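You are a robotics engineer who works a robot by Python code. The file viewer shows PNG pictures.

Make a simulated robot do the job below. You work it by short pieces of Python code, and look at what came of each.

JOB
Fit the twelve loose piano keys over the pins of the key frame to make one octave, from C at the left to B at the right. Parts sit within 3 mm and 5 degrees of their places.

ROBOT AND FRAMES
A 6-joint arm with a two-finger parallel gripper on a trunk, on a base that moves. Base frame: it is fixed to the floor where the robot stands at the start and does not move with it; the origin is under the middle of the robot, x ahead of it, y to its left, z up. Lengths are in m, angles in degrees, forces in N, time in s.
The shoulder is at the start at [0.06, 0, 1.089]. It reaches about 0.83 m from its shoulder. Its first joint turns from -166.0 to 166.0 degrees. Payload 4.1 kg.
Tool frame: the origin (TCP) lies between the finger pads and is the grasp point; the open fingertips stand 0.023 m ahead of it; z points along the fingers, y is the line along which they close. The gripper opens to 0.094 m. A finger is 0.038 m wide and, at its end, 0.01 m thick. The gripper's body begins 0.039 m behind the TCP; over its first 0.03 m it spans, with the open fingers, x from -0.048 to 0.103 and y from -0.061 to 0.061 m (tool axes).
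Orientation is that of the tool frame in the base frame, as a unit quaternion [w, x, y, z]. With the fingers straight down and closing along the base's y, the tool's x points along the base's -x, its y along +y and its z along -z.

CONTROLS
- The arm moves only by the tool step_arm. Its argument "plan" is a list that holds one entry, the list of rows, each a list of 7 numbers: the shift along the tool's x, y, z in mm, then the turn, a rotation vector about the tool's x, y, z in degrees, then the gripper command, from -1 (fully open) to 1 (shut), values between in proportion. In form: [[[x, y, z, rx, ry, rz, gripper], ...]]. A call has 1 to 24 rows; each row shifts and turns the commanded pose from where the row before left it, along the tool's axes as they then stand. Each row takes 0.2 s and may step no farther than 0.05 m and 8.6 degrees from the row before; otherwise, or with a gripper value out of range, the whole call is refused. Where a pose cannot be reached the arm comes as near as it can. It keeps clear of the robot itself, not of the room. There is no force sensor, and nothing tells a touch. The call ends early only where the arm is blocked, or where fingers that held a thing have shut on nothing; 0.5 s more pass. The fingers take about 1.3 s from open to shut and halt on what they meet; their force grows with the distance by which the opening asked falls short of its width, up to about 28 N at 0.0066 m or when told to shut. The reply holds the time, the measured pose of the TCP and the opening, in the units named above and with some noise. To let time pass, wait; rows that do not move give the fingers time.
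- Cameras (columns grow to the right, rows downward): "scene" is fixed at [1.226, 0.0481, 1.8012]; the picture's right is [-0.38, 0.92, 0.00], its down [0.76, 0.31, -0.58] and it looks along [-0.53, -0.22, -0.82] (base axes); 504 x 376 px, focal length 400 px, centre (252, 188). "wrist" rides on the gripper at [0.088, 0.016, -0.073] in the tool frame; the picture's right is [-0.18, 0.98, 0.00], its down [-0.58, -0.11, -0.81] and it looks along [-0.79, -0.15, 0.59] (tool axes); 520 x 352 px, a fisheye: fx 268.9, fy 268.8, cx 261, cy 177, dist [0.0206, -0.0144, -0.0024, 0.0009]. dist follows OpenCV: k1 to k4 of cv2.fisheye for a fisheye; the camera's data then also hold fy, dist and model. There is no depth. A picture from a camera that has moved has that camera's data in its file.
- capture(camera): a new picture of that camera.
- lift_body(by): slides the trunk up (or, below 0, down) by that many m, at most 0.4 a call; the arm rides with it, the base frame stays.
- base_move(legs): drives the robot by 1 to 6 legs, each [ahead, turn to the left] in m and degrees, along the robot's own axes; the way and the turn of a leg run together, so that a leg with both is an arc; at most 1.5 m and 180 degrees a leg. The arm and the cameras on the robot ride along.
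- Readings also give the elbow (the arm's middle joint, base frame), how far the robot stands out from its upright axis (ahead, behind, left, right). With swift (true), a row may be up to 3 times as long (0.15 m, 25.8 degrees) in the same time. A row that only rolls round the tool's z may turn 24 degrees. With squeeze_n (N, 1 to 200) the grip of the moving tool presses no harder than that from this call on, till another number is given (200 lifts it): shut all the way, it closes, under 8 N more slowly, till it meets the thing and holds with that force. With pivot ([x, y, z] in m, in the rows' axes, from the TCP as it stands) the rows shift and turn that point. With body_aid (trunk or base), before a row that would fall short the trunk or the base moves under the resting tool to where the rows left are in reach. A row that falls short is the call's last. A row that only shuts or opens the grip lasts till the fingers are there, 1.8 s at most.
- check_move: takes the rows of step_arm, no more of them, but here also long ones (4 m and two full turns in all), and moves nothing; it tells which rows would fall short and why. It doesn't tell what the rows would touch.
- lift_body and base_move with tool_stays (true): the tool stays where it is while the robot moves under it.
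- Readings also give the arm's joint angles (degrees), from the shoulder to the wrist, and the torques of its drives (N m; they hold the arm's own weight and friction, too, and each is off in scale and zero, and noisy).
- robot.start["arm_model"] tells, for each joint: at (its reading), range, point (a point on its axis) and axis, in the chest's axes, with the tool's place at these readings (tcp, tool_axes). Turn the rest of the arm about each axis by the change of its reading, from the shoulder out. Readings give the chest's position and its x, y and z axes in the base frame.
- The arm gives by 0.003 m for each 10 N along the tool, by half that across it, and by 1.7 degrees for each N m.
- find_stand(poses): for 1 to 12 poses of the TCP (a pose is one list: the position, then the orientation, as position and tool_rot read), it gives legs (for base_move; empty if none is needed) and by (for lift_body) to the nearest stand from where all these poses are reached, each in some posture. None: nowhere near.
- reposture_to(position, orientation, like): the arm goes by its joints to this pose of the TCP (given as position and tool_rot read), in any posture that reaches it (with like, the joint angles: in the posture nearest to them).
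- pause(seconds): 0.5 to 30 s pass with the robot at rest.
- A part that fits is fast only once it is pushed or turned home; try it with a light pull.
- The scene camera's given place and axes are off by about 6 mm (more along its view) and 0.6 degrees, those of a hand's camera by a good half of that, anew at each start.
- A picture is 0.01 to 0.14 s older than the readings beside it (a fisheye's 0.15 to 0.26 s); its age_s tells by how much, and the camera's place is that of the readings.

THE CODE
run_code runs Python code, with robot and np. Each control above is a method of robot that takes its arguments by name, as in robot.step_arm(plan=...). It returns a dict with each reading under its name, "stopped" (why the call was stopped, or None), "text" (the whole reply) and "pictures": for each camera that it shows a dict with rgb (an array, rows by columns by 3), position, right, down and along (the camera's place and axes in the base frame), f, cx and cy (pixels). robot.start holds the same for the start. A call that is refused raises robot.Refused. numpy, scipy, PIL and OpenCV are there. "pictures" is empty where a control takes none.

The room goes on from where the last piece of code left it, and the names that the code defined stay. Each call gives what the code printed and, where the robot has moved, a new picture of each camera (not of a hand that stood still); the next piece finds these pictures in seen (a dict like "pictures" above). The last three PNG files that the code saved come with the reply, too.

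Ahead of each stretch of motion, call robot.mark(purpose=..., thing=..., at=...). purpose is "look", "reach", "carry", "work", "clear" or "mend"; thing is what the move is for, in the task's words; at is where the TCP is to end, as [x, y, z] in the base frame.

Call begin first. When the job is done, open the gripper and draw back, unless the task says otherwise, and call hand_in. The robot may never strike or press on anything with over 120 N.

Request:
begin()

```text
The code runs in /workdir/runs/start0.
time_s: 0.0
position: [0.2934, -0.2887, 1.1031]
tool_rot: [0.0, 0.0, 1.0, 0.0]
finger_gap: 0.0938
joint angles: [51.0, 3.3, 0.0, 113.1, 0.0, 63.5, -51.0]
joint torques: [0.13, -9.24, -0.32, -5.66, -0.03, -0.04, 0.01]
elbow: [0.0942, -0.0419, 1.3985]
trunk travel left (down, up): [-0.519, 0.071]
robot x, y, heading: [-0.0013, 0.0027, 0.1]
stands out: [0.347, 0.255, 0.274, 0.35]
chest position: [0.0003, -0.0001, 1.0894]
chest axes: [[1.0, 0.0, 0.0], [0.0, 1.0, 0.0], [0.0, 0.0, 1.0]]
at 0 s; pictures: scene, wrist
```

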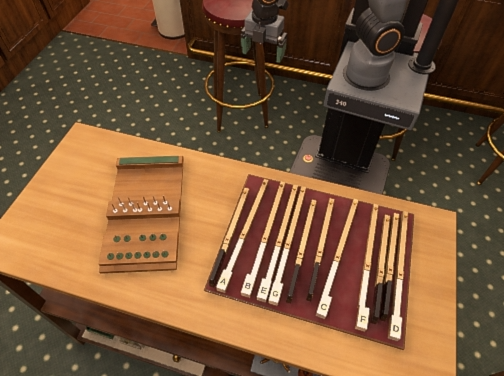

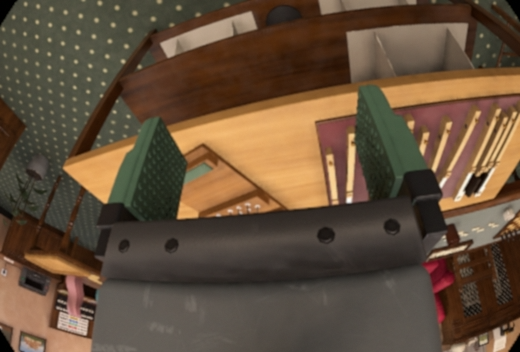

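```python
from PIL import Image
import cv2, json
s=robot.start
for k,v in s.items():
    if k!='pictures': print(k,':',v)
for c,p in s['pictures'].items():
    print(c,{k:v for k,v in p.items() if k!='rgb'})
im=s['pictures']['scene']['rgb']
Image.fromarray(im[140:290,85:200]).resize((920,1200),Image.LANCZOS).save('a.png')
Image.fromarray(im[165:360,195:425]).resize((1380,1170),Image.LANCZOS).save('b.png')
Image.fromarray(s['pictures']['wrist']['rgb']).resize((1560,1056),Image.LANCZOS).save('c.png')
```

```text
stopped : None
text : time_s: 0.0
position: [0.2934, -0.2887, 1.1031]
tool_rot: [0.0, 0.0, 1.0, 0.0]
finger_gap: 0.0938
joint angles: [51.0, 3.3, 0.0, 113.1, 0.0, 63.5, -51.0]
joint torques: [0.13, -9.24, -0.32, -5.66, -0.03, -0.04, 0.01]
elbow: [0.0942, -0.0419, 1.3985]
trunk travel left (down, up): [-0.519, 0.071]
robot x, y, heading: [-0.0013, 0.0027, 0.1]
stands out: [0.347, 0.255, 0.274, 0.35]
chest position: [0.0003, -0.0001, 1.0894]
chest axes: [[1.0, 0.0, 0.0], [0.0, 1.0, 0.0], [0.0, 0.0, 1.0]]
time_s : 0.0
position : [0.2934, -0.2887, 1.1031]
tool_rot : [0.0, 0.0, 1.0, 0.0]
finger_gap : 0.0938
joint angles : [51.0, 3.3, 0.0, 113.1, 0.0, 63.5, -51.0]
joint torques : [0.13, -9.24, -0.32, -5.66, -0.03, -0.04, 0.01]
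elbow : [0.0942, -0.0419, 1.3985]
trunk travel left (down, up) : [-0.519, 0.071]
robot x, y, heading : [-0.0013, 0.0027, 0.1]
stands out : [0.347, 0.255, 0.274, 0.35]
chest position : [0.0003, -0.0001, 1.0894]
chest axes : [[1.0, 0.0, 0.0], [0.0, 1.0, 0.0], [0.0, 0.0, 1.0]]
arm_model : {'at': [51.04, 3.34, 0.0, 113.12, 0.0, 63.55, -51.05], 'range': [[-164.0, 164.0], [-84.0, 118.0], [0.0, 0.0], [2.0, 147.0], [-164.0, 164.0], [-115.0, 115.0], [-172.0, 172.0]], 'point': [[0.06, 0.0, -0.1608], [0.06, 0.0, 0.0001], [0.0635, -0.0042, 0.0936], [0.0942, -0.0423, 0.3096], [0.165, -0.1299, 0.294], [0.294, -0.2893, 0.1919], [0.294, -0.2893, 0.1219]], 'axis': [[0.0, 0.0, -1.0], [0.7776, 0.6287, 0.0], [0.0, 0.0, 0.0], [0.7776, 0.6287, 0.0], [0.5629, -0.6962, -0.4456], [0.7776, 0.6287, -0.0001], [-0.0001, 0.0, -1.0]], 'slides': [False, False, False, False, False, False, False], 'tcp': [0.2939, -0.2893, 0.0149], 'tool_axes': [[-1.0, -0.0001, 0.0001], [-0.0001, 1.0, 0.0], [-0.0001, 0.0, -1.0]]}
scene {'position': array([1.226 , 0.0481, 1.8012]), 'right': array([-0.3802,  0.9249,  0.    ]), 'down': array([ 0.7565,  0.3109, -0.5754]), 'along': array([-0.5322, -0.2188, -0.8179]), 'f': 399.5, 'cx': 252.0, 'cy': 188.0, 'age_s': 0.117}
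wrist {'position': array([ 0.2066, -0.272 ,  1.1758]), 'right': array([ 1.856e-01,  9.826e-01, -7.000e-04]), 'down': array([ 0.5811, -0.1092,  0.8065]), 'along': array([ 0.7924, -0.1501, -0.5913]), 'f': 268.9, 'cx': 261.0, 'cy': 177.0, 'fy': 268.8, 'dist': array([ 0.0206, -0.0144, -0.0024,  0.0009]), 'model': 'fisheye', 'age_s': 0.234}
at 0 s; pictures: a.png, b.png, c.png
```

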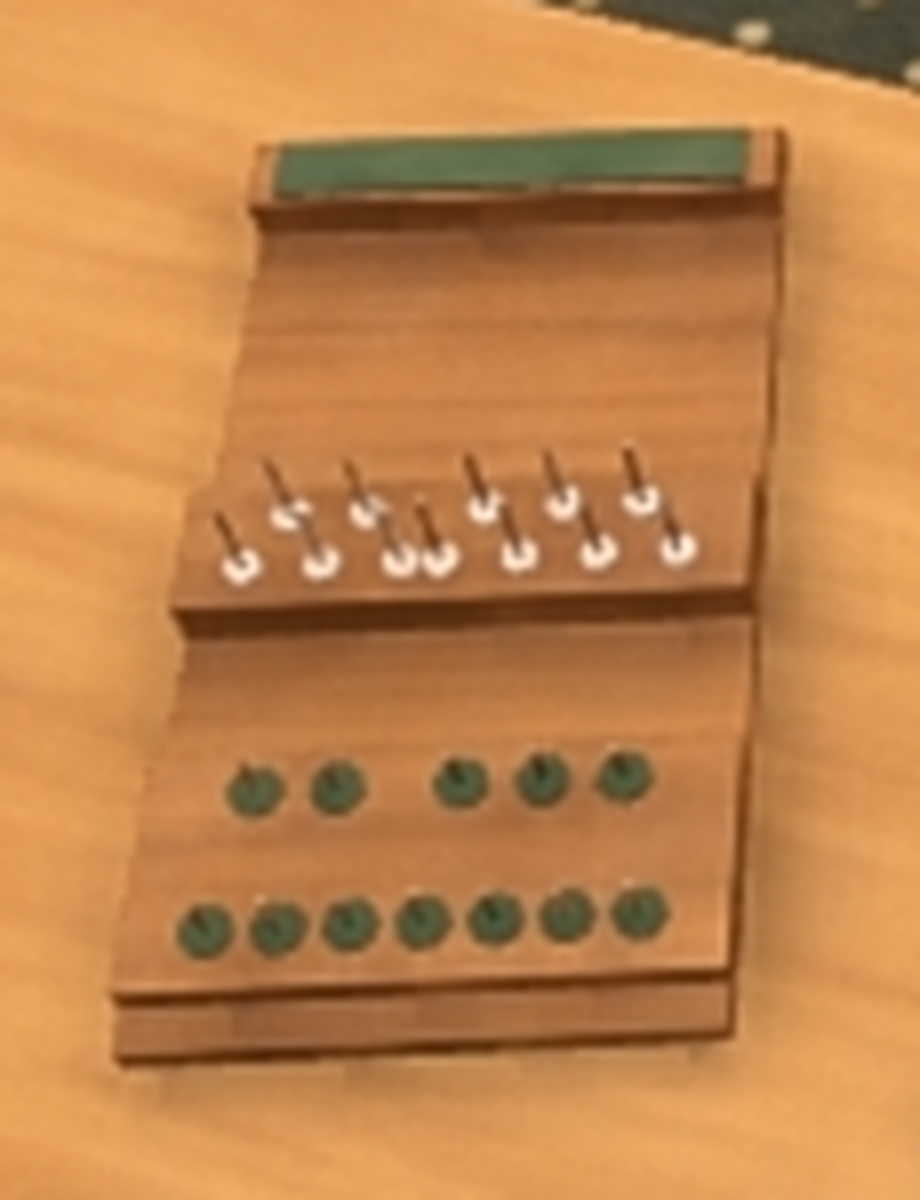

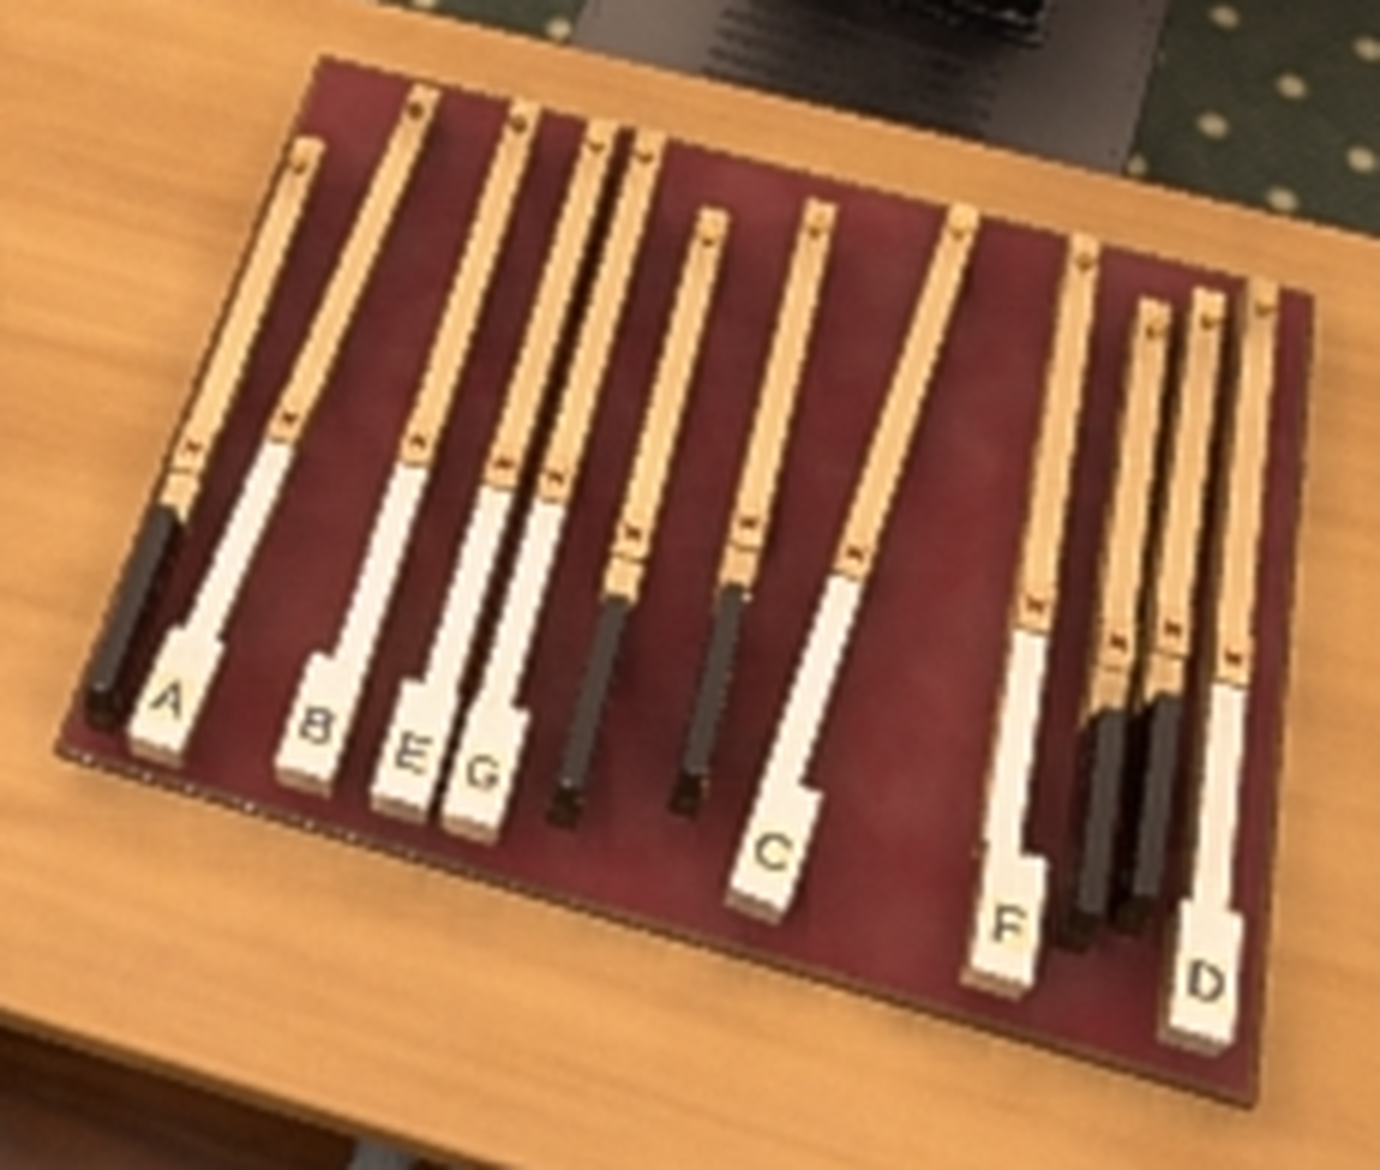

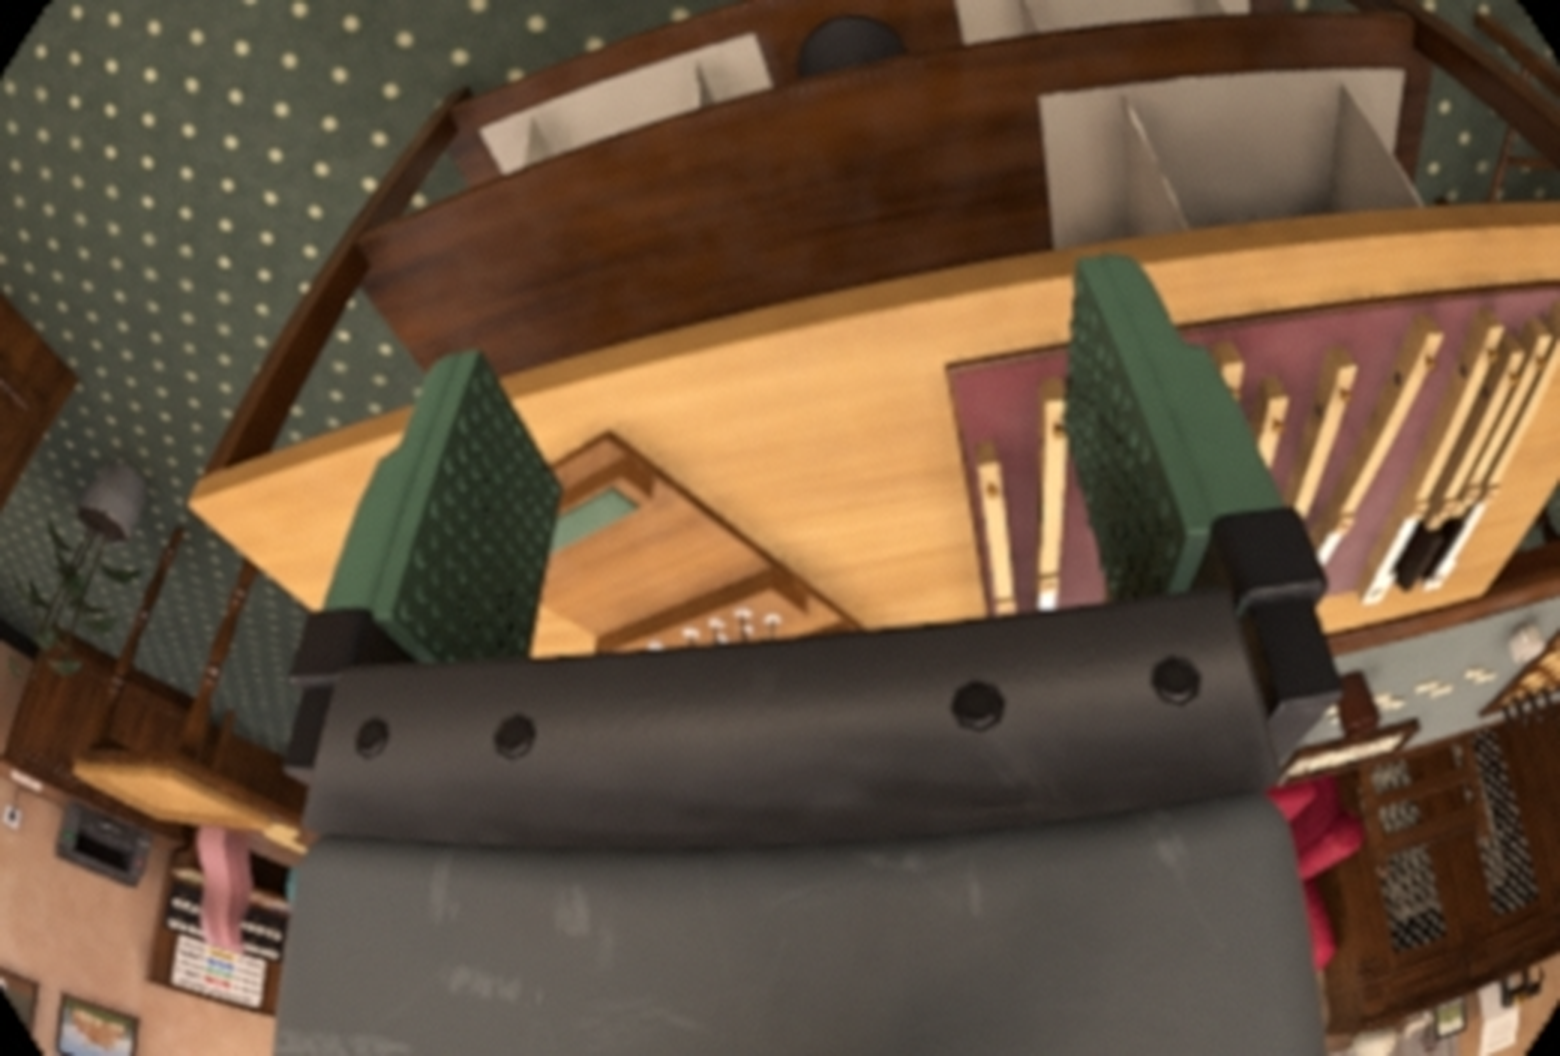

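```python
from scipy.spatial.transform import Rotation as Rot
from scipy.optimize import least_squares
import time
def cap(cam,n=6):
    acc=[];ps=[]
    for i in range(n):
        r=robot.capture(camera=cam); p=r['pictures'][cam]; acc.append(p['rgb'].astype(np.float32)); ps.append(p)
    q=dict(ps[-1]); q['rgb']=np.mean(acc,0); q['std']=float(np.mean(np.std(acc,0)))
    for k in ['position','right','down','along']:
        q[k]=np.mean([p[k] for p in ps],0)
    q['last']={k:v for k,v in r.items() if k!='pictures'}
    return q
def camR(p):
    R=np.array([p['right'],p['down'],p['along']]).T
    u,s,vt=np.linalg.svd(R); return u@vt
def proj(p,X):
    X=np.atleast_2d(np.array(X,float)); c=(X-p['position'])@camR(p)
    if p.get('model')=='fisheye':
        r=np.hypot(c[:,0],c[:,1])+1e-12; th=np.arctan2(r,c[:,2]); k=p['dist']
        td=th*(1+k[0]*th**2+k[1]*th**4+k[2]*th**6+k[3]*th**8)
        return np.c_[p['cx']+p['f']*td*c[:,0]/r,p['cy']+p['fy']*td*c[:,1]/r]
    return np.c_[p['cx']+p['f']*c[:,0]/c[:,2],p['cy']+p['f']*c[:,1]/c[:,2]]
def ray(p,uv):
    uv=np.atleast_2d(np.array(uv,float))
    x=(uv[:,0]-p['cx'])/p['f']; y=(uv[:,1]-p['cy'])/p.get('fy',p['f'])
    if p.get('model')=='fisheye':
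        td=np.hypot(x,y)+1e-12; th=td.copy(); k=p['dist']
        for i in range(20):
            th=td/(1+k[0]*th**2+k[1]*th**4+k[2]*th**6+k[3]*th**8)
        d=np.c_[np.sin(th)*x/td,np.sin(th)*y/td,np.cos(th)]
    else:
        d=np.c_[x,y,np.ones_like(x)]; d/=np.linalg.norm(d,axis=1)[:,None]
    return d@camR(p).T
def onz(p,uv,z):
    d=ray(p,uv); t=(z-p['position'][2])/d[:,2]; return p['position']+d*t[:,None]
def tri(obs):
    A=np.zeros((3,3));b=np.zeros(3)
    for p,uv in obs:
        d=ray(p,uv)[0]; M=np.eye(3)-np.outer(d,d); A+=M; b+=M@p['position']
    X=np.linalg.solve(A,b)
    return X,[np.round(proj(p,X)[0]-uv,2) for p,uv in obs]
def u8(a): return np.clip(a,0,255).astype(np.uint8)
def crop(p,x0,y0,x1,y1,s,fn,grid=10):
    im=u8(p['rgb'])[y0:y1,x0:x1]
    im=cv2.resize(im,None,fx=s,fy=s,interpolation=cv2.INTER_CUBIC)
    if grid:
        for x in range((x0+grid-1)//grid*grid,x1,grid):
            X=int((x-x0+.5)*s); cv2.line(im,(X,0),(X,8),(0,255,255),1); cv2.putText(im,str(x),(X-12,20),0,0.4,(0,255,255),1)
        for y in range((y0+grid-1)//grid*grid,y1,grid):
            Y=int((y-y0+.5)*s); cv2.line(im,(0,Y),(8,Y),(0,255,255),1); cv2.putText(im,str(y),(10,Y+4),0,0.4,(0,255,255),1)
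    if fn: Image.fromarray(im).save(fn)
    return im
t=time.time()
S0=cap('scene',16); W0=cap('wrist',16)
print(time.time()-t,S0['std'],W0['std'],W0['last'])
print(tri([(S0,(248.5,174)),(W0,(315.5,121.7))]))
print(tri([(S0,(77,122.5)),(W0,(64,165.5))]))
crop(S0,90,145,195,280,9,'a.png'); crop(S0,195,165,425,360,6,'b.png')
```

```text
13.203962087631226 0.7267494797706604 3.6842880249023438 {'stopped': None, 'text': 'taken', 'taken': ''}
(array([ 0.54083778, -0.24015558,  0.81808567]), [array([1.52, 0.3 ]), array([-2.46,  0.96])])
(array([ 0.55615341, -0.87412999,  0.80700517]), [array([0.71, 1.  ]), array([-1.18,  0.76])])
at 0 s; pictures: a.png, b.png
```

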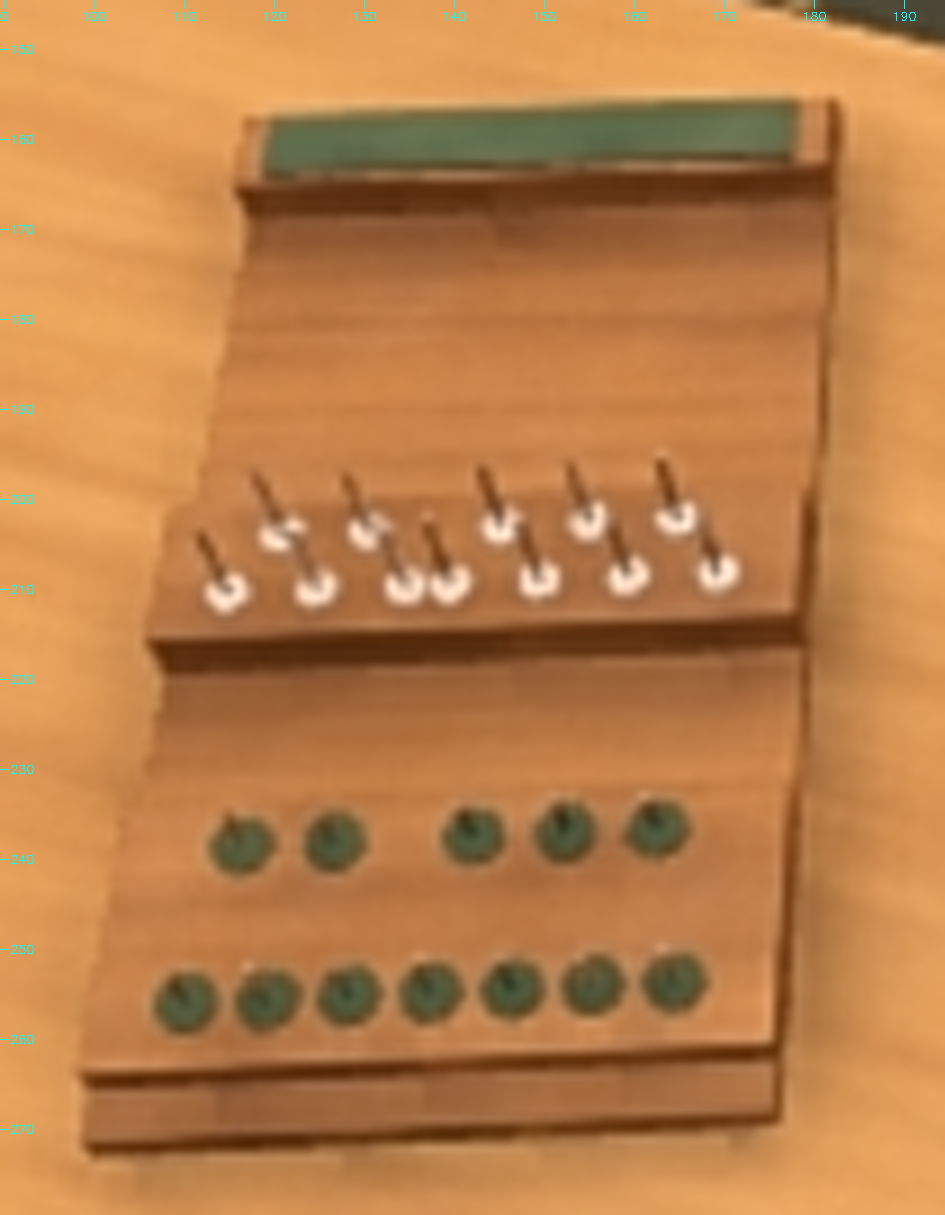

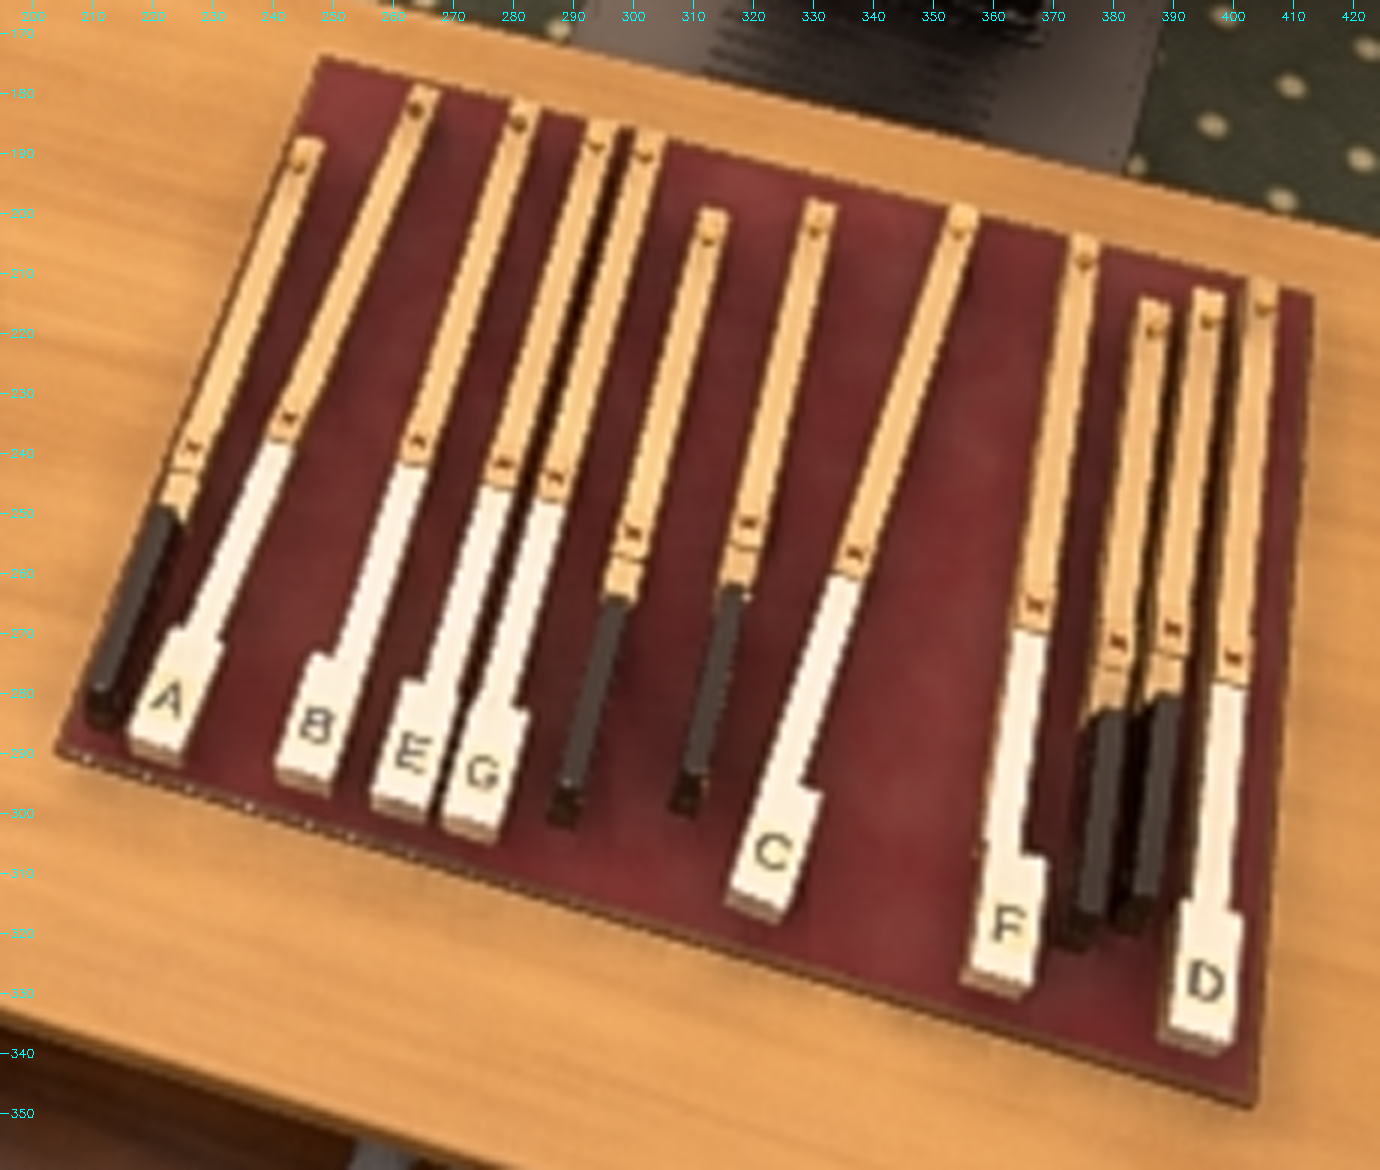

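```python
def ortho(p,c,z,half,res=0.0005,yaw=0,fn=None,tick=0.02,lab=True):
    # picture right = local +y, picture down = local +x
    hx,hy=half
    xs=np.arange(-hx,hx,res); ys=np.arange(-hy,hy,res)
    Xl,Yl=np.meshgrid(xs,ys,indexing='ij')
    a=np.radians(yaw); X=c[0]+np.cos(a)*Xl-np.sin(a)*Yl; Y=c[1]+np.sin(a)*Xl+np.cos(a)*Yl
    uv=proj(p,np.c_[X.ravel(),Y.ravel(),np.full(X.size,z)]).astype(np.float32)
    im=cv2.remap(p['rgb'].astype(np.float32),uv[:,0].reshape(X.shape),uv[:,1].reshape(X.shape),cv2.INTER_CUBIC)
    im=u8(im).copy()
    if lab:
        ox,oy=(c[0],c[1]) if yaw==0 else (0,0)
        for y in np.arange(np.ceil((oy-hy)/tick)*tick,oy+hy,tick):
            U=int(round((y-oy+hy)/res)); cv2.line(im,(U,0),(U,8),(0,255,255),1); cv2.putText(im,'%d'%round(y*1000),(U-14,20),0,0.38,(0,255,255),1)
        for x in np.arange(np.ceil((ox-hx)/tick)*tick,ox+hx,tick):
            V=int(round((x-ox+hx)/res)); cv2.line(im,(0,V),(8,V),(0,255,255),1); cv2.putText(im,'%d'%round(x*1000),(10,V+4),0,0.38,(0,255,255),1)
    if fn: Image.fromarray(im).save(fn)
    return im
ortho(S0,(0.73,-0.02),0.838,(0.22,0.26),0.0004,fn='a.png');
ortho(S0,(0.73,-0.50),0.83,(0.22,0.2),0.0004,fn='b.png');
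ortho(S0,(0.6,-0.3),0.812,(0.6,0.7),0.0012,fn='c.png',tick=0.1);
```

```text
at 0 s; pictures: a.png, b.png, c.png
```

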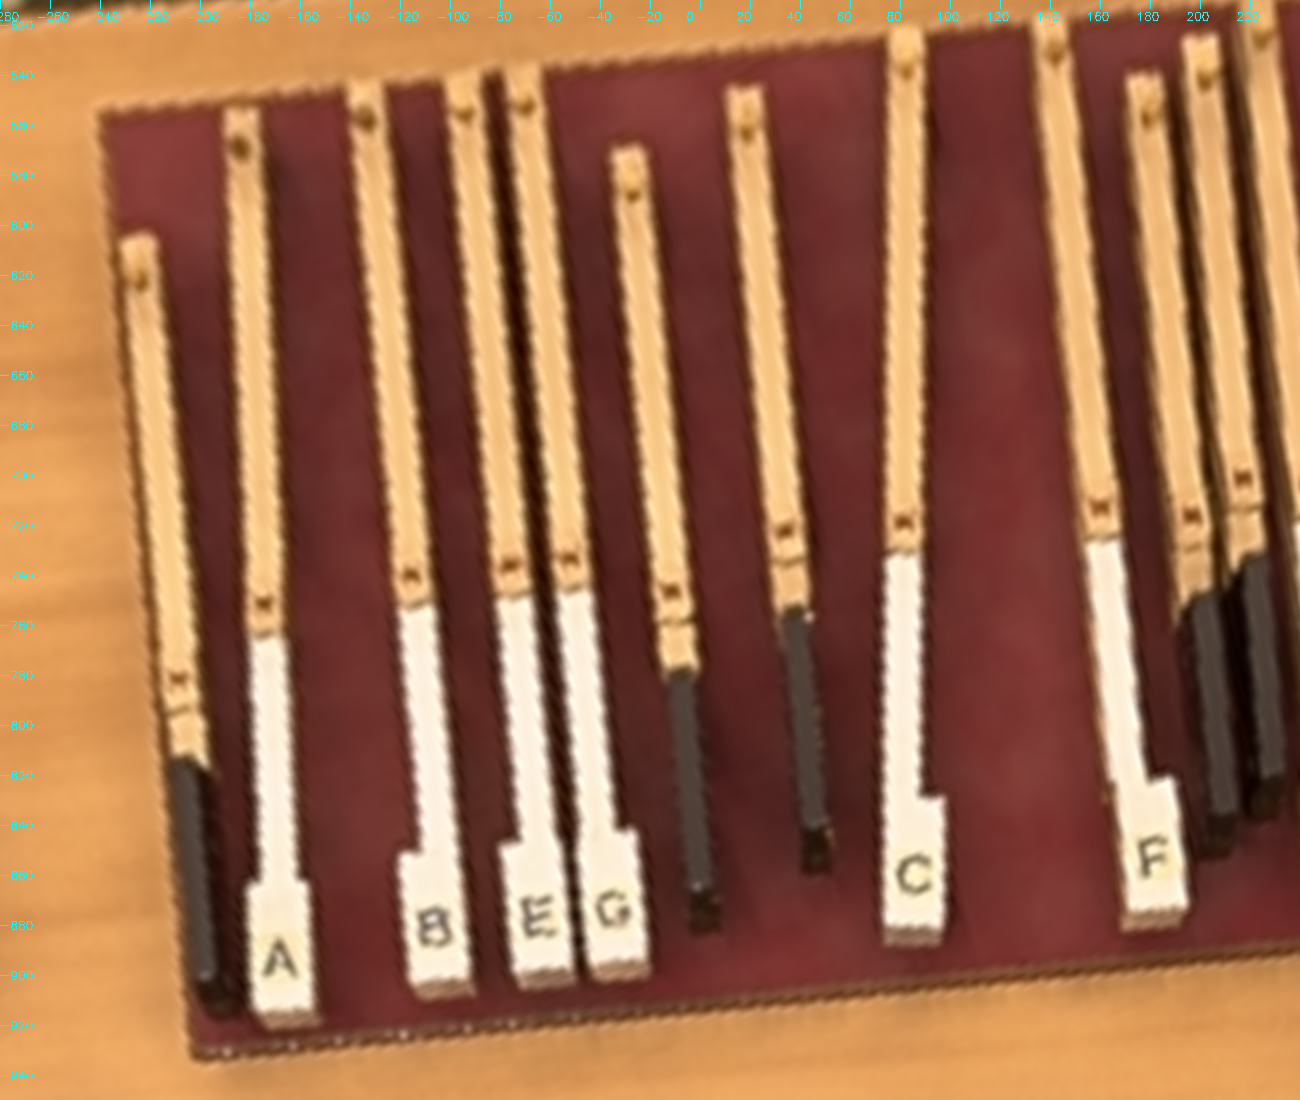

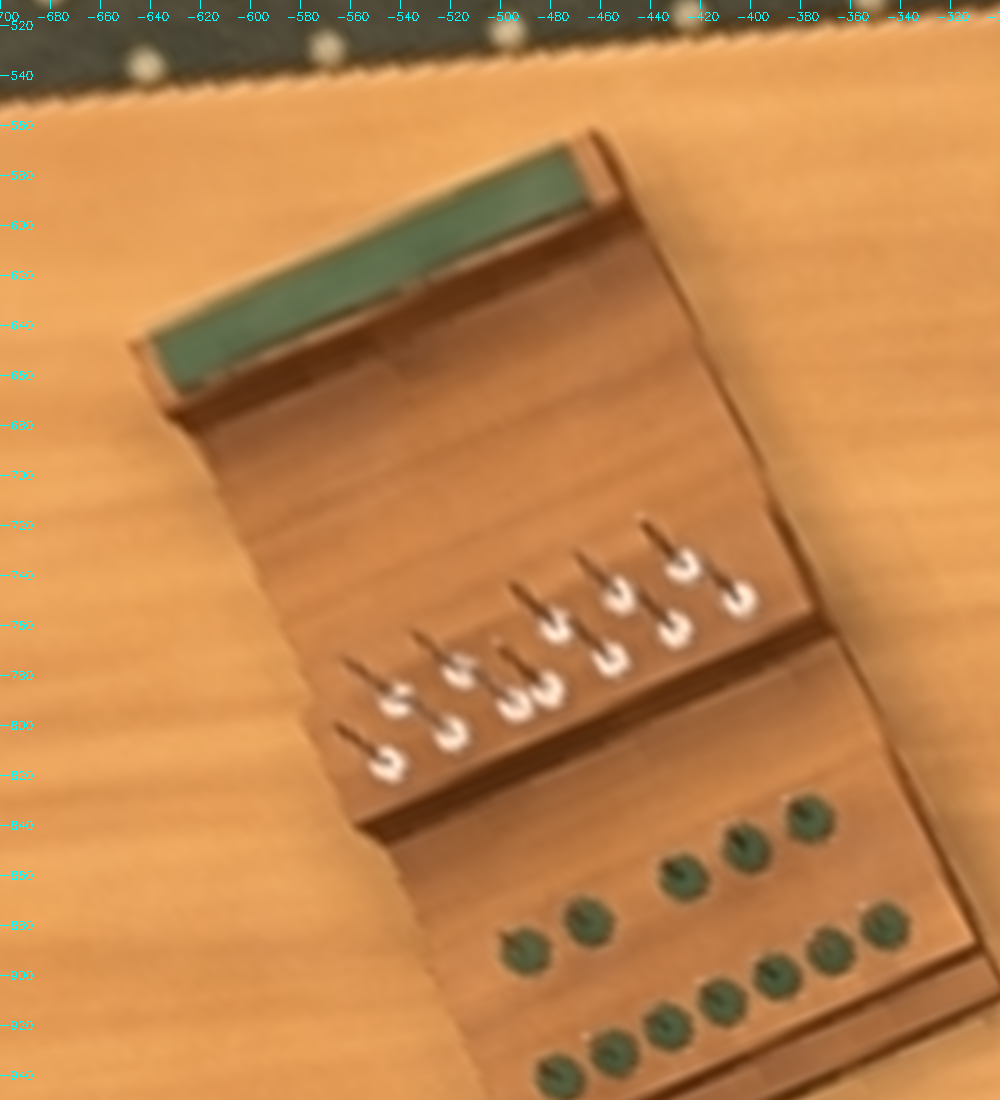

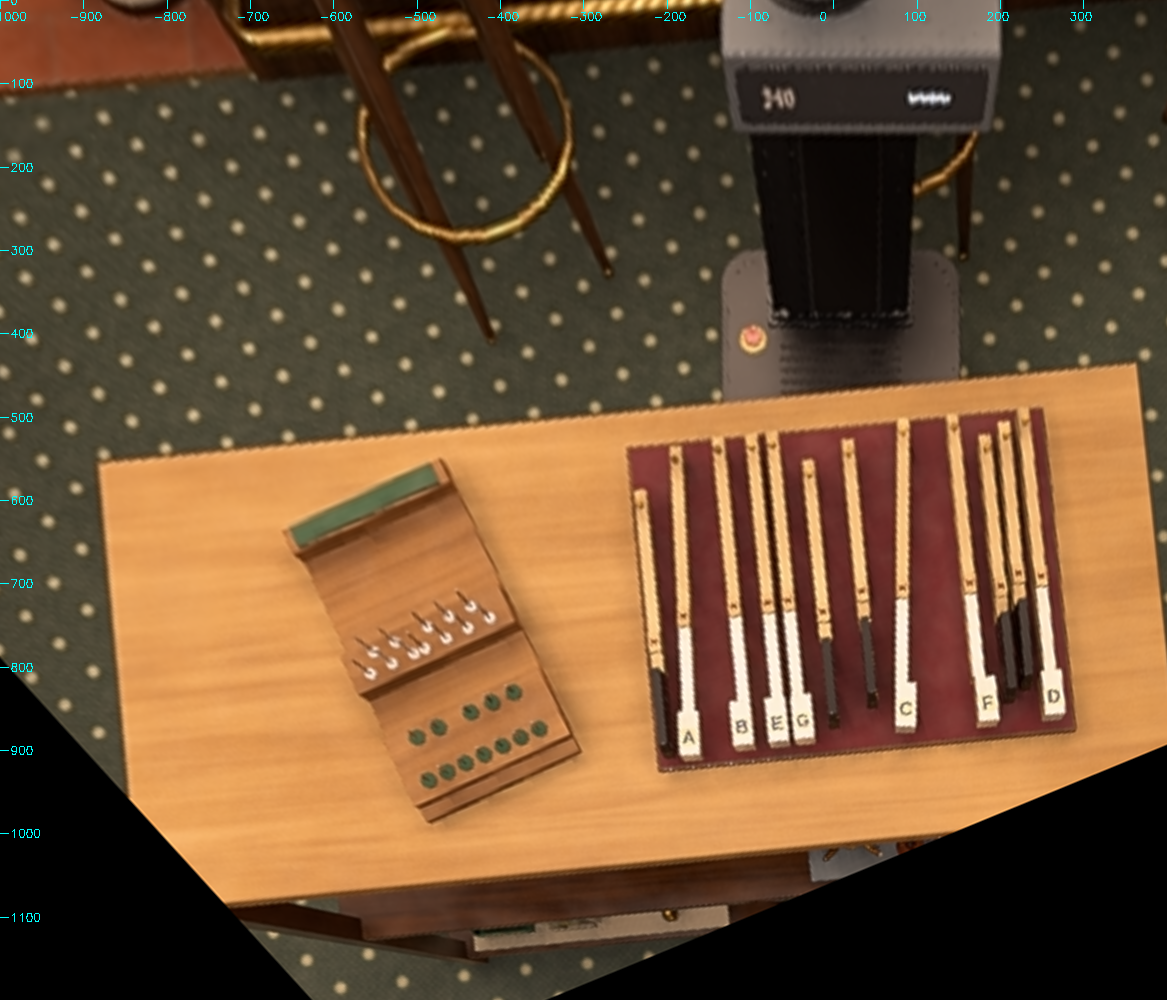

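```python
crop(W0,40,0,300,190,5,'a.png'); crop(W0,280,0,520,120,5,'b.png'); crop(S0,270,0,470,210,5,'c.png')
A5=np.radians(5.5)
def uv_(P):
    P=np.atleast_2d(P); return np.c_[P[:,0]*np.cos(A5)+P[:,1]*np.sin(A5)-0.469,-P[:,0]*np.sin(A5)+P[:,1]*np.cos(A5)]
print('leg foot',uv_(onz(W0,[(151,30),(156,30)],0)))
print('top edge',uv_(onz(W0,[(64,166),(200,127),(350,93),(480,77)],0.812)))
for z in (0.1,0.15,0.2): print('low shelf',z,uv_(onz(W0,[(157,33),(200,16),(240,3)],z)).round(3).tolist())
for z in (0.4,0.45,0.5): print('mid shelf',z,uv_(onz(W0,[(121,80),(200,47),(300,20),(400,7),(465,5)],z)).round(3).tolist())
for i in range(3):
    p=robot.capture(camera='wrist')['pictures']['wrist']; print(p['position'],p['along'],p['right'])
def Rtool(yaw,tilt=0,roll=0):
    return Rot.from_euler('z',yaw,degrees=True)*Rot.from_euler('x',roll,degrees=True)*Rot.from_euler('y',180-tilt,degrees=True)
def q_(R):
    q=R.as_quat(); return [float(q[3]),float(q[0]),float(q[1]),float(q[2])]
def R_(q): return Rot.from_quat([q[1],q[2],q[3],q[0]])
print(Rtool(0,10).as_matrix().round(2))
print(robot.find_stand(poses=[[0.713,0.246,0.845]+q_(Rtool(6)),[0.755,0.222,0.86]+q_(Rtool(5)),[0.822,-0.542,0.875]+q_(Rtool(25)),[0.84,-0.519,0.885]+q_(Rtool(25))]))
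```

```text
leg foot [[-0.00092696 -0.90723281]
 [ 0.00954842 -0.88445283]]
top edge [[-2.59151194e-03 -9.09601925e-01]
 [ 3.79942616e-03 -4.94507870e-01]
 [-9.02241881e-04 -2.18741561e-01]
 [-1.32119373e-03  4.83167936e-02]]
low shelf 0.1 [[-0.001, -0.837], [-0.001, -0.631], [-0.0, -0.46]]
low shelf 0.15 [[-0.015, -0.811], [-0.014, -0.615], [-0.014, -0.452]]
low shelf 0.2 [[-0.028, -0.786], [-0.027, -0.599], [-0.027, -0.444]]
mid shelf 0.4 [[0.022, -0.904], [0.016, -0.578], [0.017, -0.262], [0.019, 0.05], [0.016, 0.298]]
mid shelf 0.45 [[0.002, -0.865], [-0.003, -0.559], [-0.003, -0.264], [-0.001, 0.028], [-0.004, 0.26]]
mid shelf 0.5 [[-0.018, -0.825], [-0.023, -0.541], [-0.023, -0.266], [-0.021, 0.006], [-0.024, 0.223]]
[ 0.2066 -0.272   1.1758] [ 0.7924 -0.1501 -0.5913] [ 1.856e-01  9.826e-01 -7.000e-04]
[ 0.2066 -0.272   1.1758] [ 0.7924 -0.1501 -0.5913] [ 1.856e-01  9.826e-01 -7.000e-04]
[ 0.2066 -0.272   1.1758] [ 0.7924 -0.1501 -0.5913] [ 1.856e-01  9.826e-01 -7.000e-04]
[[-0.98  0.    0.17]
 [ 0.    1.    0.  ]
 [-0.17  0.   -0.98]]
{'stopped': None, 'text': 'legs: None\nby: None', 'legs': None, 'by': None, 'pictures': {}}
at 0 s; pictures: scene, wrist, a.png, b.png, c.png
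```

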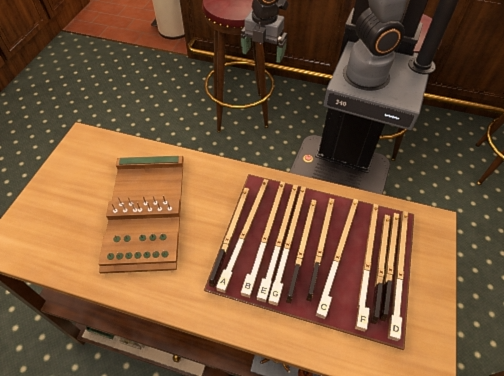

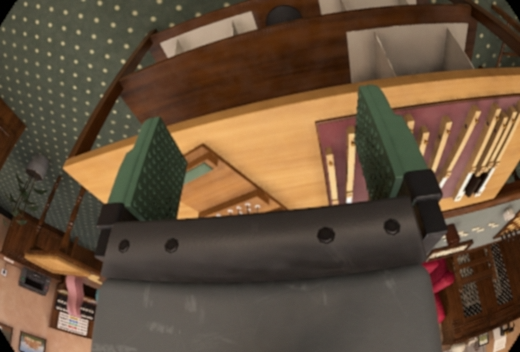

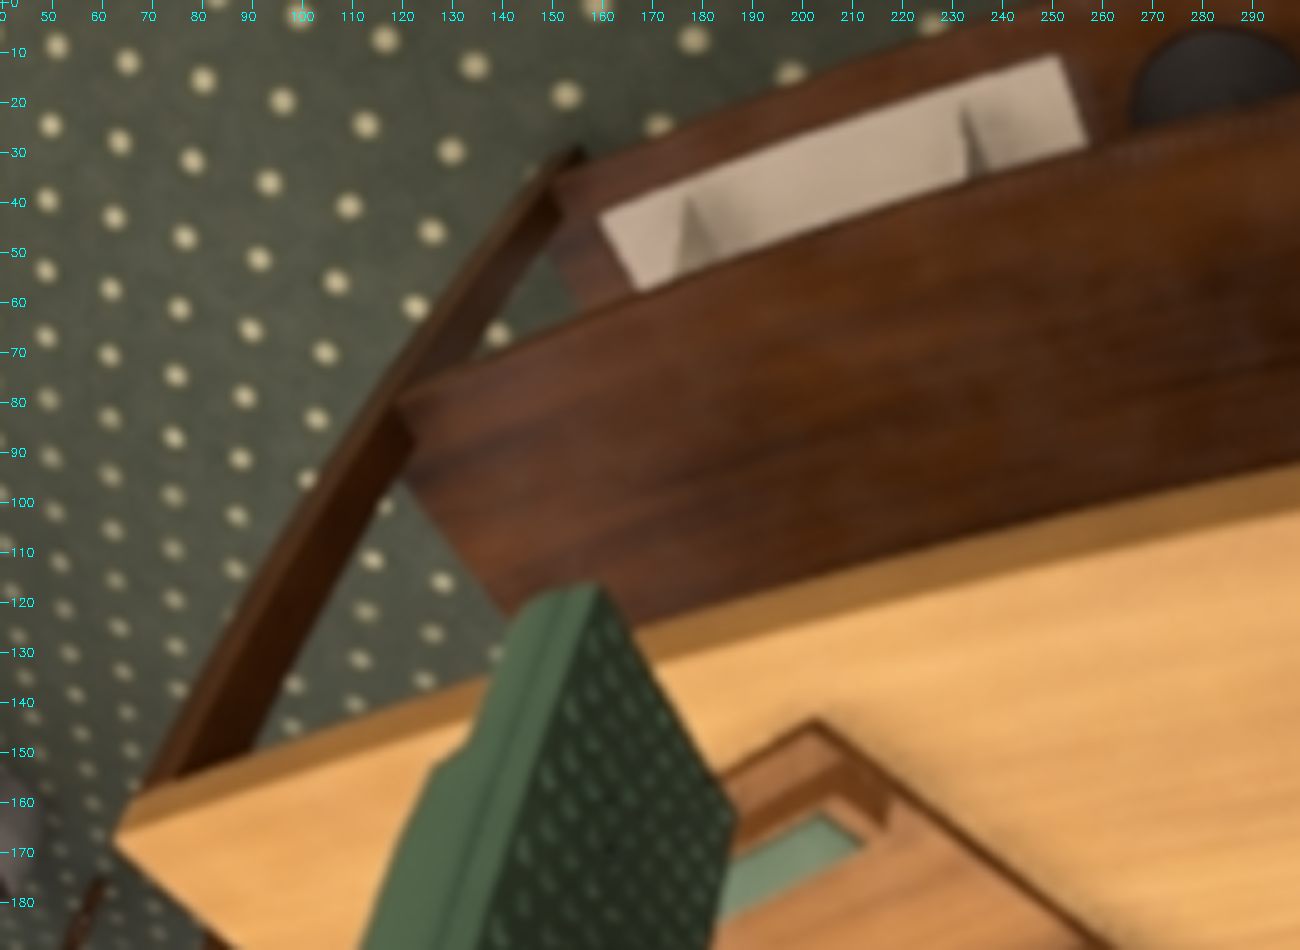

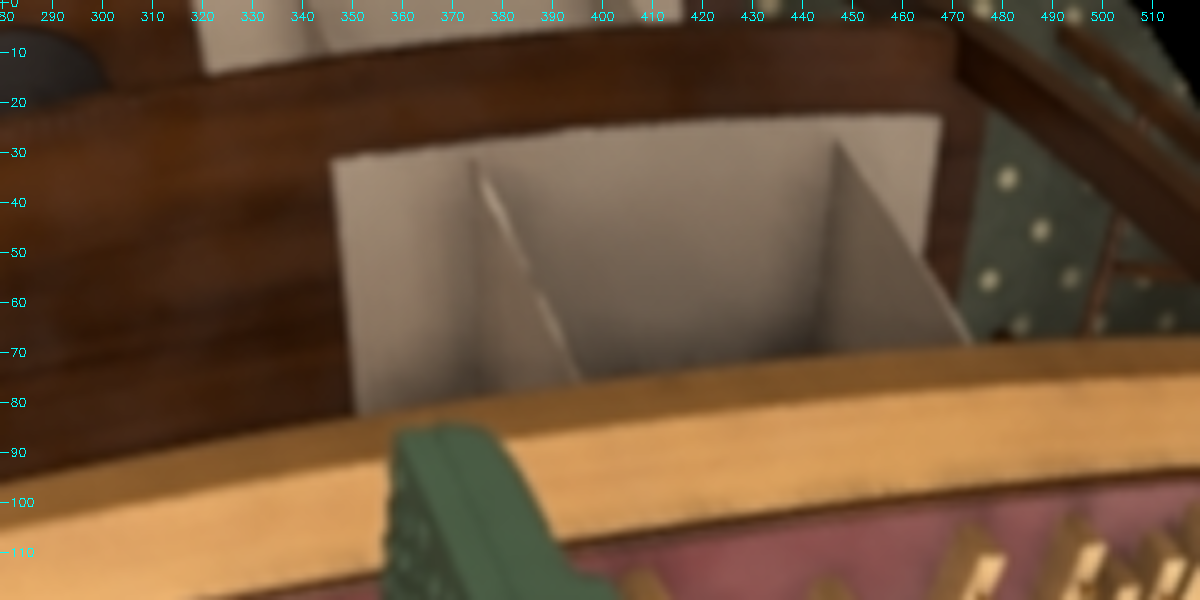

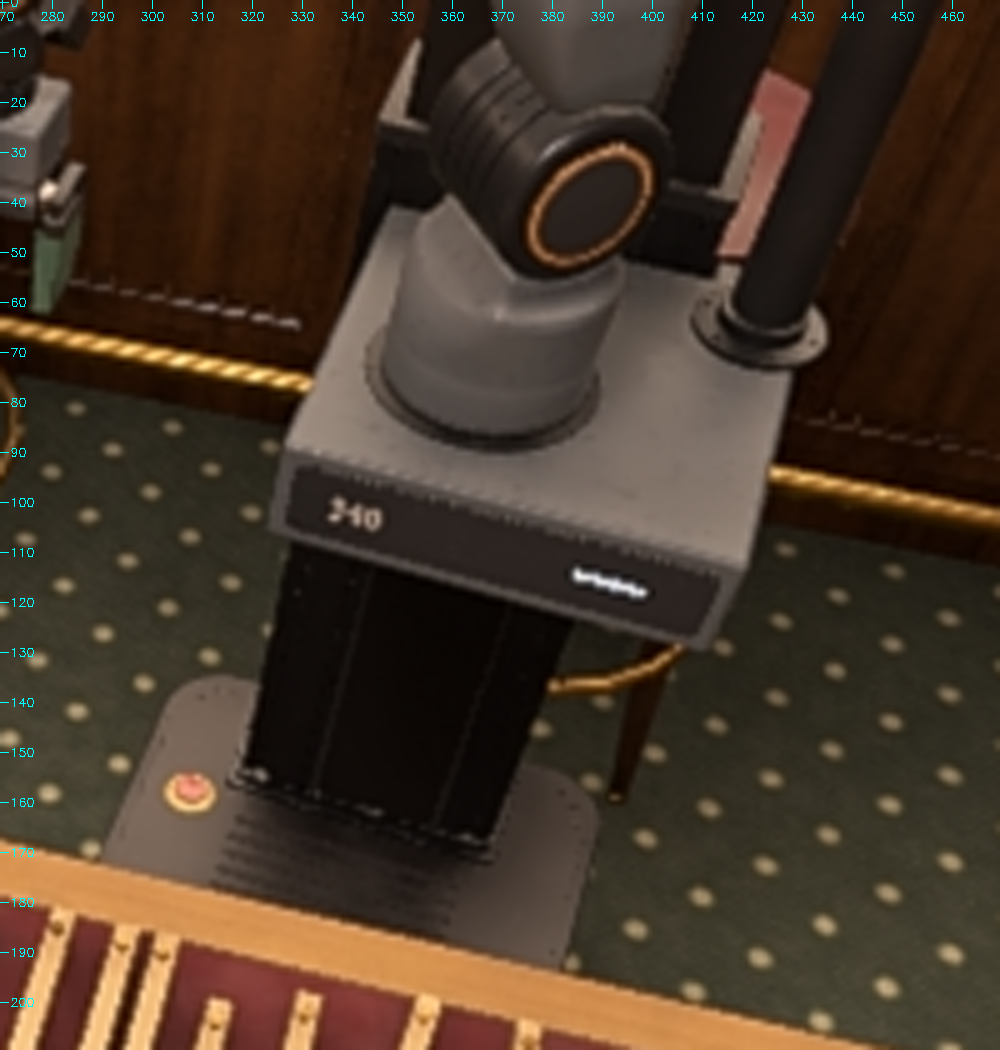

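```python
P0=np.array([0.2939,-0.2893,1.1043]); R0=Rtool(0)
def row_to(Pa,Ra,Pb,Rb,g):
    return [float(x) for x in np.r_[Ra.inv().apply(np.array(Pb)-Pa)*1000,(Ra.inv()*Rb).as_rotvec(degrees=True),g]]
for d,z,t in [(0.60,0.85,0),(0.62,0.85,0),(0.63,0.85,0),(0.64,0.85,0),(0.645,0.91,0),(0.65,0.91,0),(0.66,0.85,10)]:
    r=robot.check_move(plan=[[row_to(P0,R0,[0.06+d*np.cos(0.6),-d*np.sin(0.6),z],Rtool(25,t),-1)]])
    print(d,z,t,r['text'])
for pp in ([[0.713,0.246,0.845]+q_(Rtool(6)),[0.81,-0.517,0.875]+q_(Rtool(25))],[[0.728,0.08,0.845]+q_(Rtool(0)),[0.822,-0.542,0.875]+q_(Rtool(25))]):
    print(robot.find_stand(poses=pp)['text'])
for z in (0.2,0.25,0.3): print(z,onz(S0,[(290,172),(302,143),(315,134.5),(378,153),(389,166),(382,193)],z).round(3).tolist())
for z in (0.8,0.82,0.85): print(z,onz(S0,[(327,88),(419,112),(366,78),(422,66)],z).round(3).tolist())
```

```text
0.6 0.85 0 every row is in reach
0.62 0.85 0 every row is in reach
0.63 0.85 0 every row is in reach
0.64 0.85 0 every row is in reach
0.645 0.91 0 every row is in reach
0.65 0.91 0 every row is in reach
0.66 0.85 10 every row is in reach
legs: None
by: None
legs: None
by: None
0.2 [[0.02, -0.24, 0.2], [-0.188, -0.245, 0.2], [-0.273, -0.2, 0.2], [-0.273, 0.143, 0.2], [-0.208, 0.214, 0.2], [-0.028, 0.215, 0.2]]
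0.25 [[0.058, -0.231, 0.25], [-0.144, -0.236, 0.25], [-0.226, -0.192, 0.25], [-0.226, 0.14, 0.25], [-0.163, 0.208, 0.25], [0.011, 0.21, 0.25]]
0.3 [[0.095, -0.222, 0.3], [-0.1, -0.227, 0.3], [-0.179, -0.184, 0.3], [-0.179, 0.137, 0.3], [-0.119, 0.203, 0.3], [0.05, 0.205, 0.3]]
0.8 [[0.048, -0.135, 0.8], [0.046, 0.202, 0.8], [-0.063, -0.013, 0.8], [-0.216, 0.173, 0.8]]
0.82 [[0.071, -0.131, 0.82], [0.069, 0.199, 0.82], [-0.037, -0.012, 0.82], [-0.187, 0.17, 0.82]]
0.85 [[0.107, -0.125, 0.85], [0.105, 0.194, 0.85], [0.001, -0.01, 0.85], [-0.144, 0.166, 0.85]]
at 0 s; pictures: scene, wrist
```

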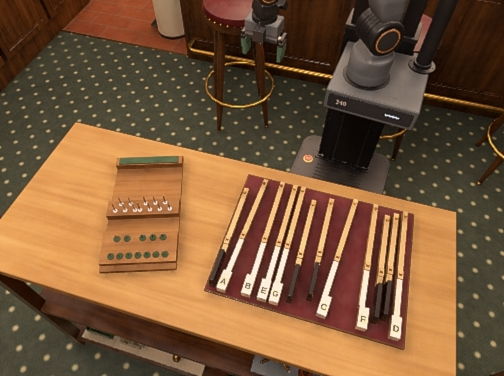

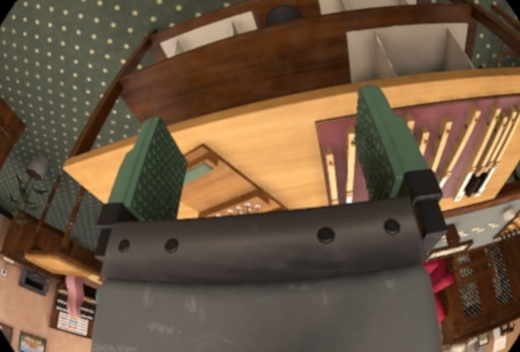

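```python
for pp in ([[0.713,0.246,0.845]+q_(Rtool(6))],[[0.822,-0.542,0.875]+q_(Rtool(25))],[[0.85,0,0.875]+q_(Rtool(5))],[[0.88,0,0.875]+q_(Rtool(5))],[[0.91,0,0.875]+q_(Rtool(5))],[[0.96,0,0.875]+q_(Rtool(5))],[[1.05,0,0.875]+q_(Rtool(5))],[[0.75,-0.17,0.845]+q_(Rtool(0)),[0.822,-0.542,0.875]+q_(Rtool(25))]):
    print([p[:3] for p in pp],robot.find_stand(poses=pp)['text'].replace('\n',' '))
```

```text
[[0.713, 0.246, 0.845]] legs: [[0.0, 45.0], [0.2121, 0.0], [0.0, -45.0]] by: 0.0
[[0.822, -0.542, 0.875]] legs: [[0.0, -69.4], [0.6408, 0.0], [0.0, 69.4]] by: 0.0
[[0.85, 0, 0.875]] legs: None by: None
[[0.88, 0, 0.875]] legs: None by: None
[[0.91, 0, 0.875]] legs: None by: None
[[0.96, 0, 0.875]] legs: None by: None
[[1.05, 0, 0.875]] legs: None by: None
[[0.75, -0.17, 0.845], [0.822, -0.542, 0.875]] legs: [[0.0, -71.6], [0.4743, 0.0], [0.0, 71.6]] by: 0.0
at 0 s; pictures: scene, wrist
```

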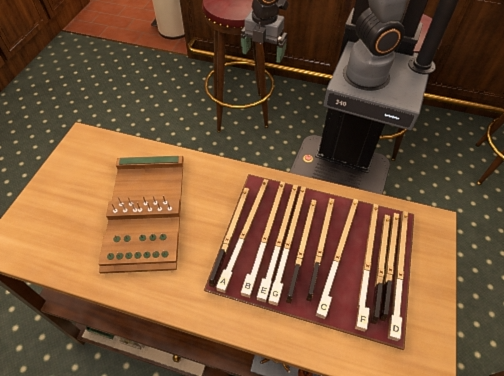

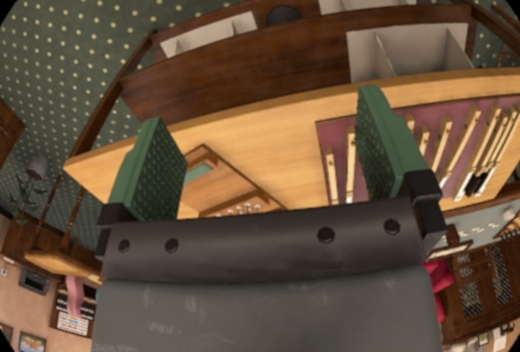

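```python
robot.mark(purpose='reach',thing='piano keys and key frame',at=[0.54,-0.47,1.10])
r=robot.base_move(legs=[[0,-61.7]])
print(r['text'])
S1=cap('scene',3)
crop(S1,260,90,440,220,6,'a.png');
ortho(S1,(0,0),0.22,(0.4,0.45),0.001,fn='b.png',tick=0.05);
```

```text
time_s: 3.0
position: [-0.1186, -0.3956, 1.1038]
tool_rot: [0.0, 0.516, 0.857, 0.001]
finger_gap: 0.0938
joint angles: [51.2, 3.4, 0.0, 113.2, 0.0, 63.5, -51.2]
joint torques: [-0.08, -9.16, -0.38, -5.74, -0.07, 0.01, 0.04]
elbow: [0.0102, -0.1018, 1.4004]
trunk travel left (down, up): [-0.519, 0.071]
robot x, y, heading: [0.0015, 0.0028, -62.2]
stands out: [0.346, 0.255, 0.273, 0.351]
chest position: [0.0002, -0.0001, 1.0894]
chest axes: [[0.4673, -0.8841, 0.0], [0.8841, 0.4673, 0.0], [0.0, 0.0, 1.0]]
at 3 s; pictures: scene, wrist, a.png, b.png
```

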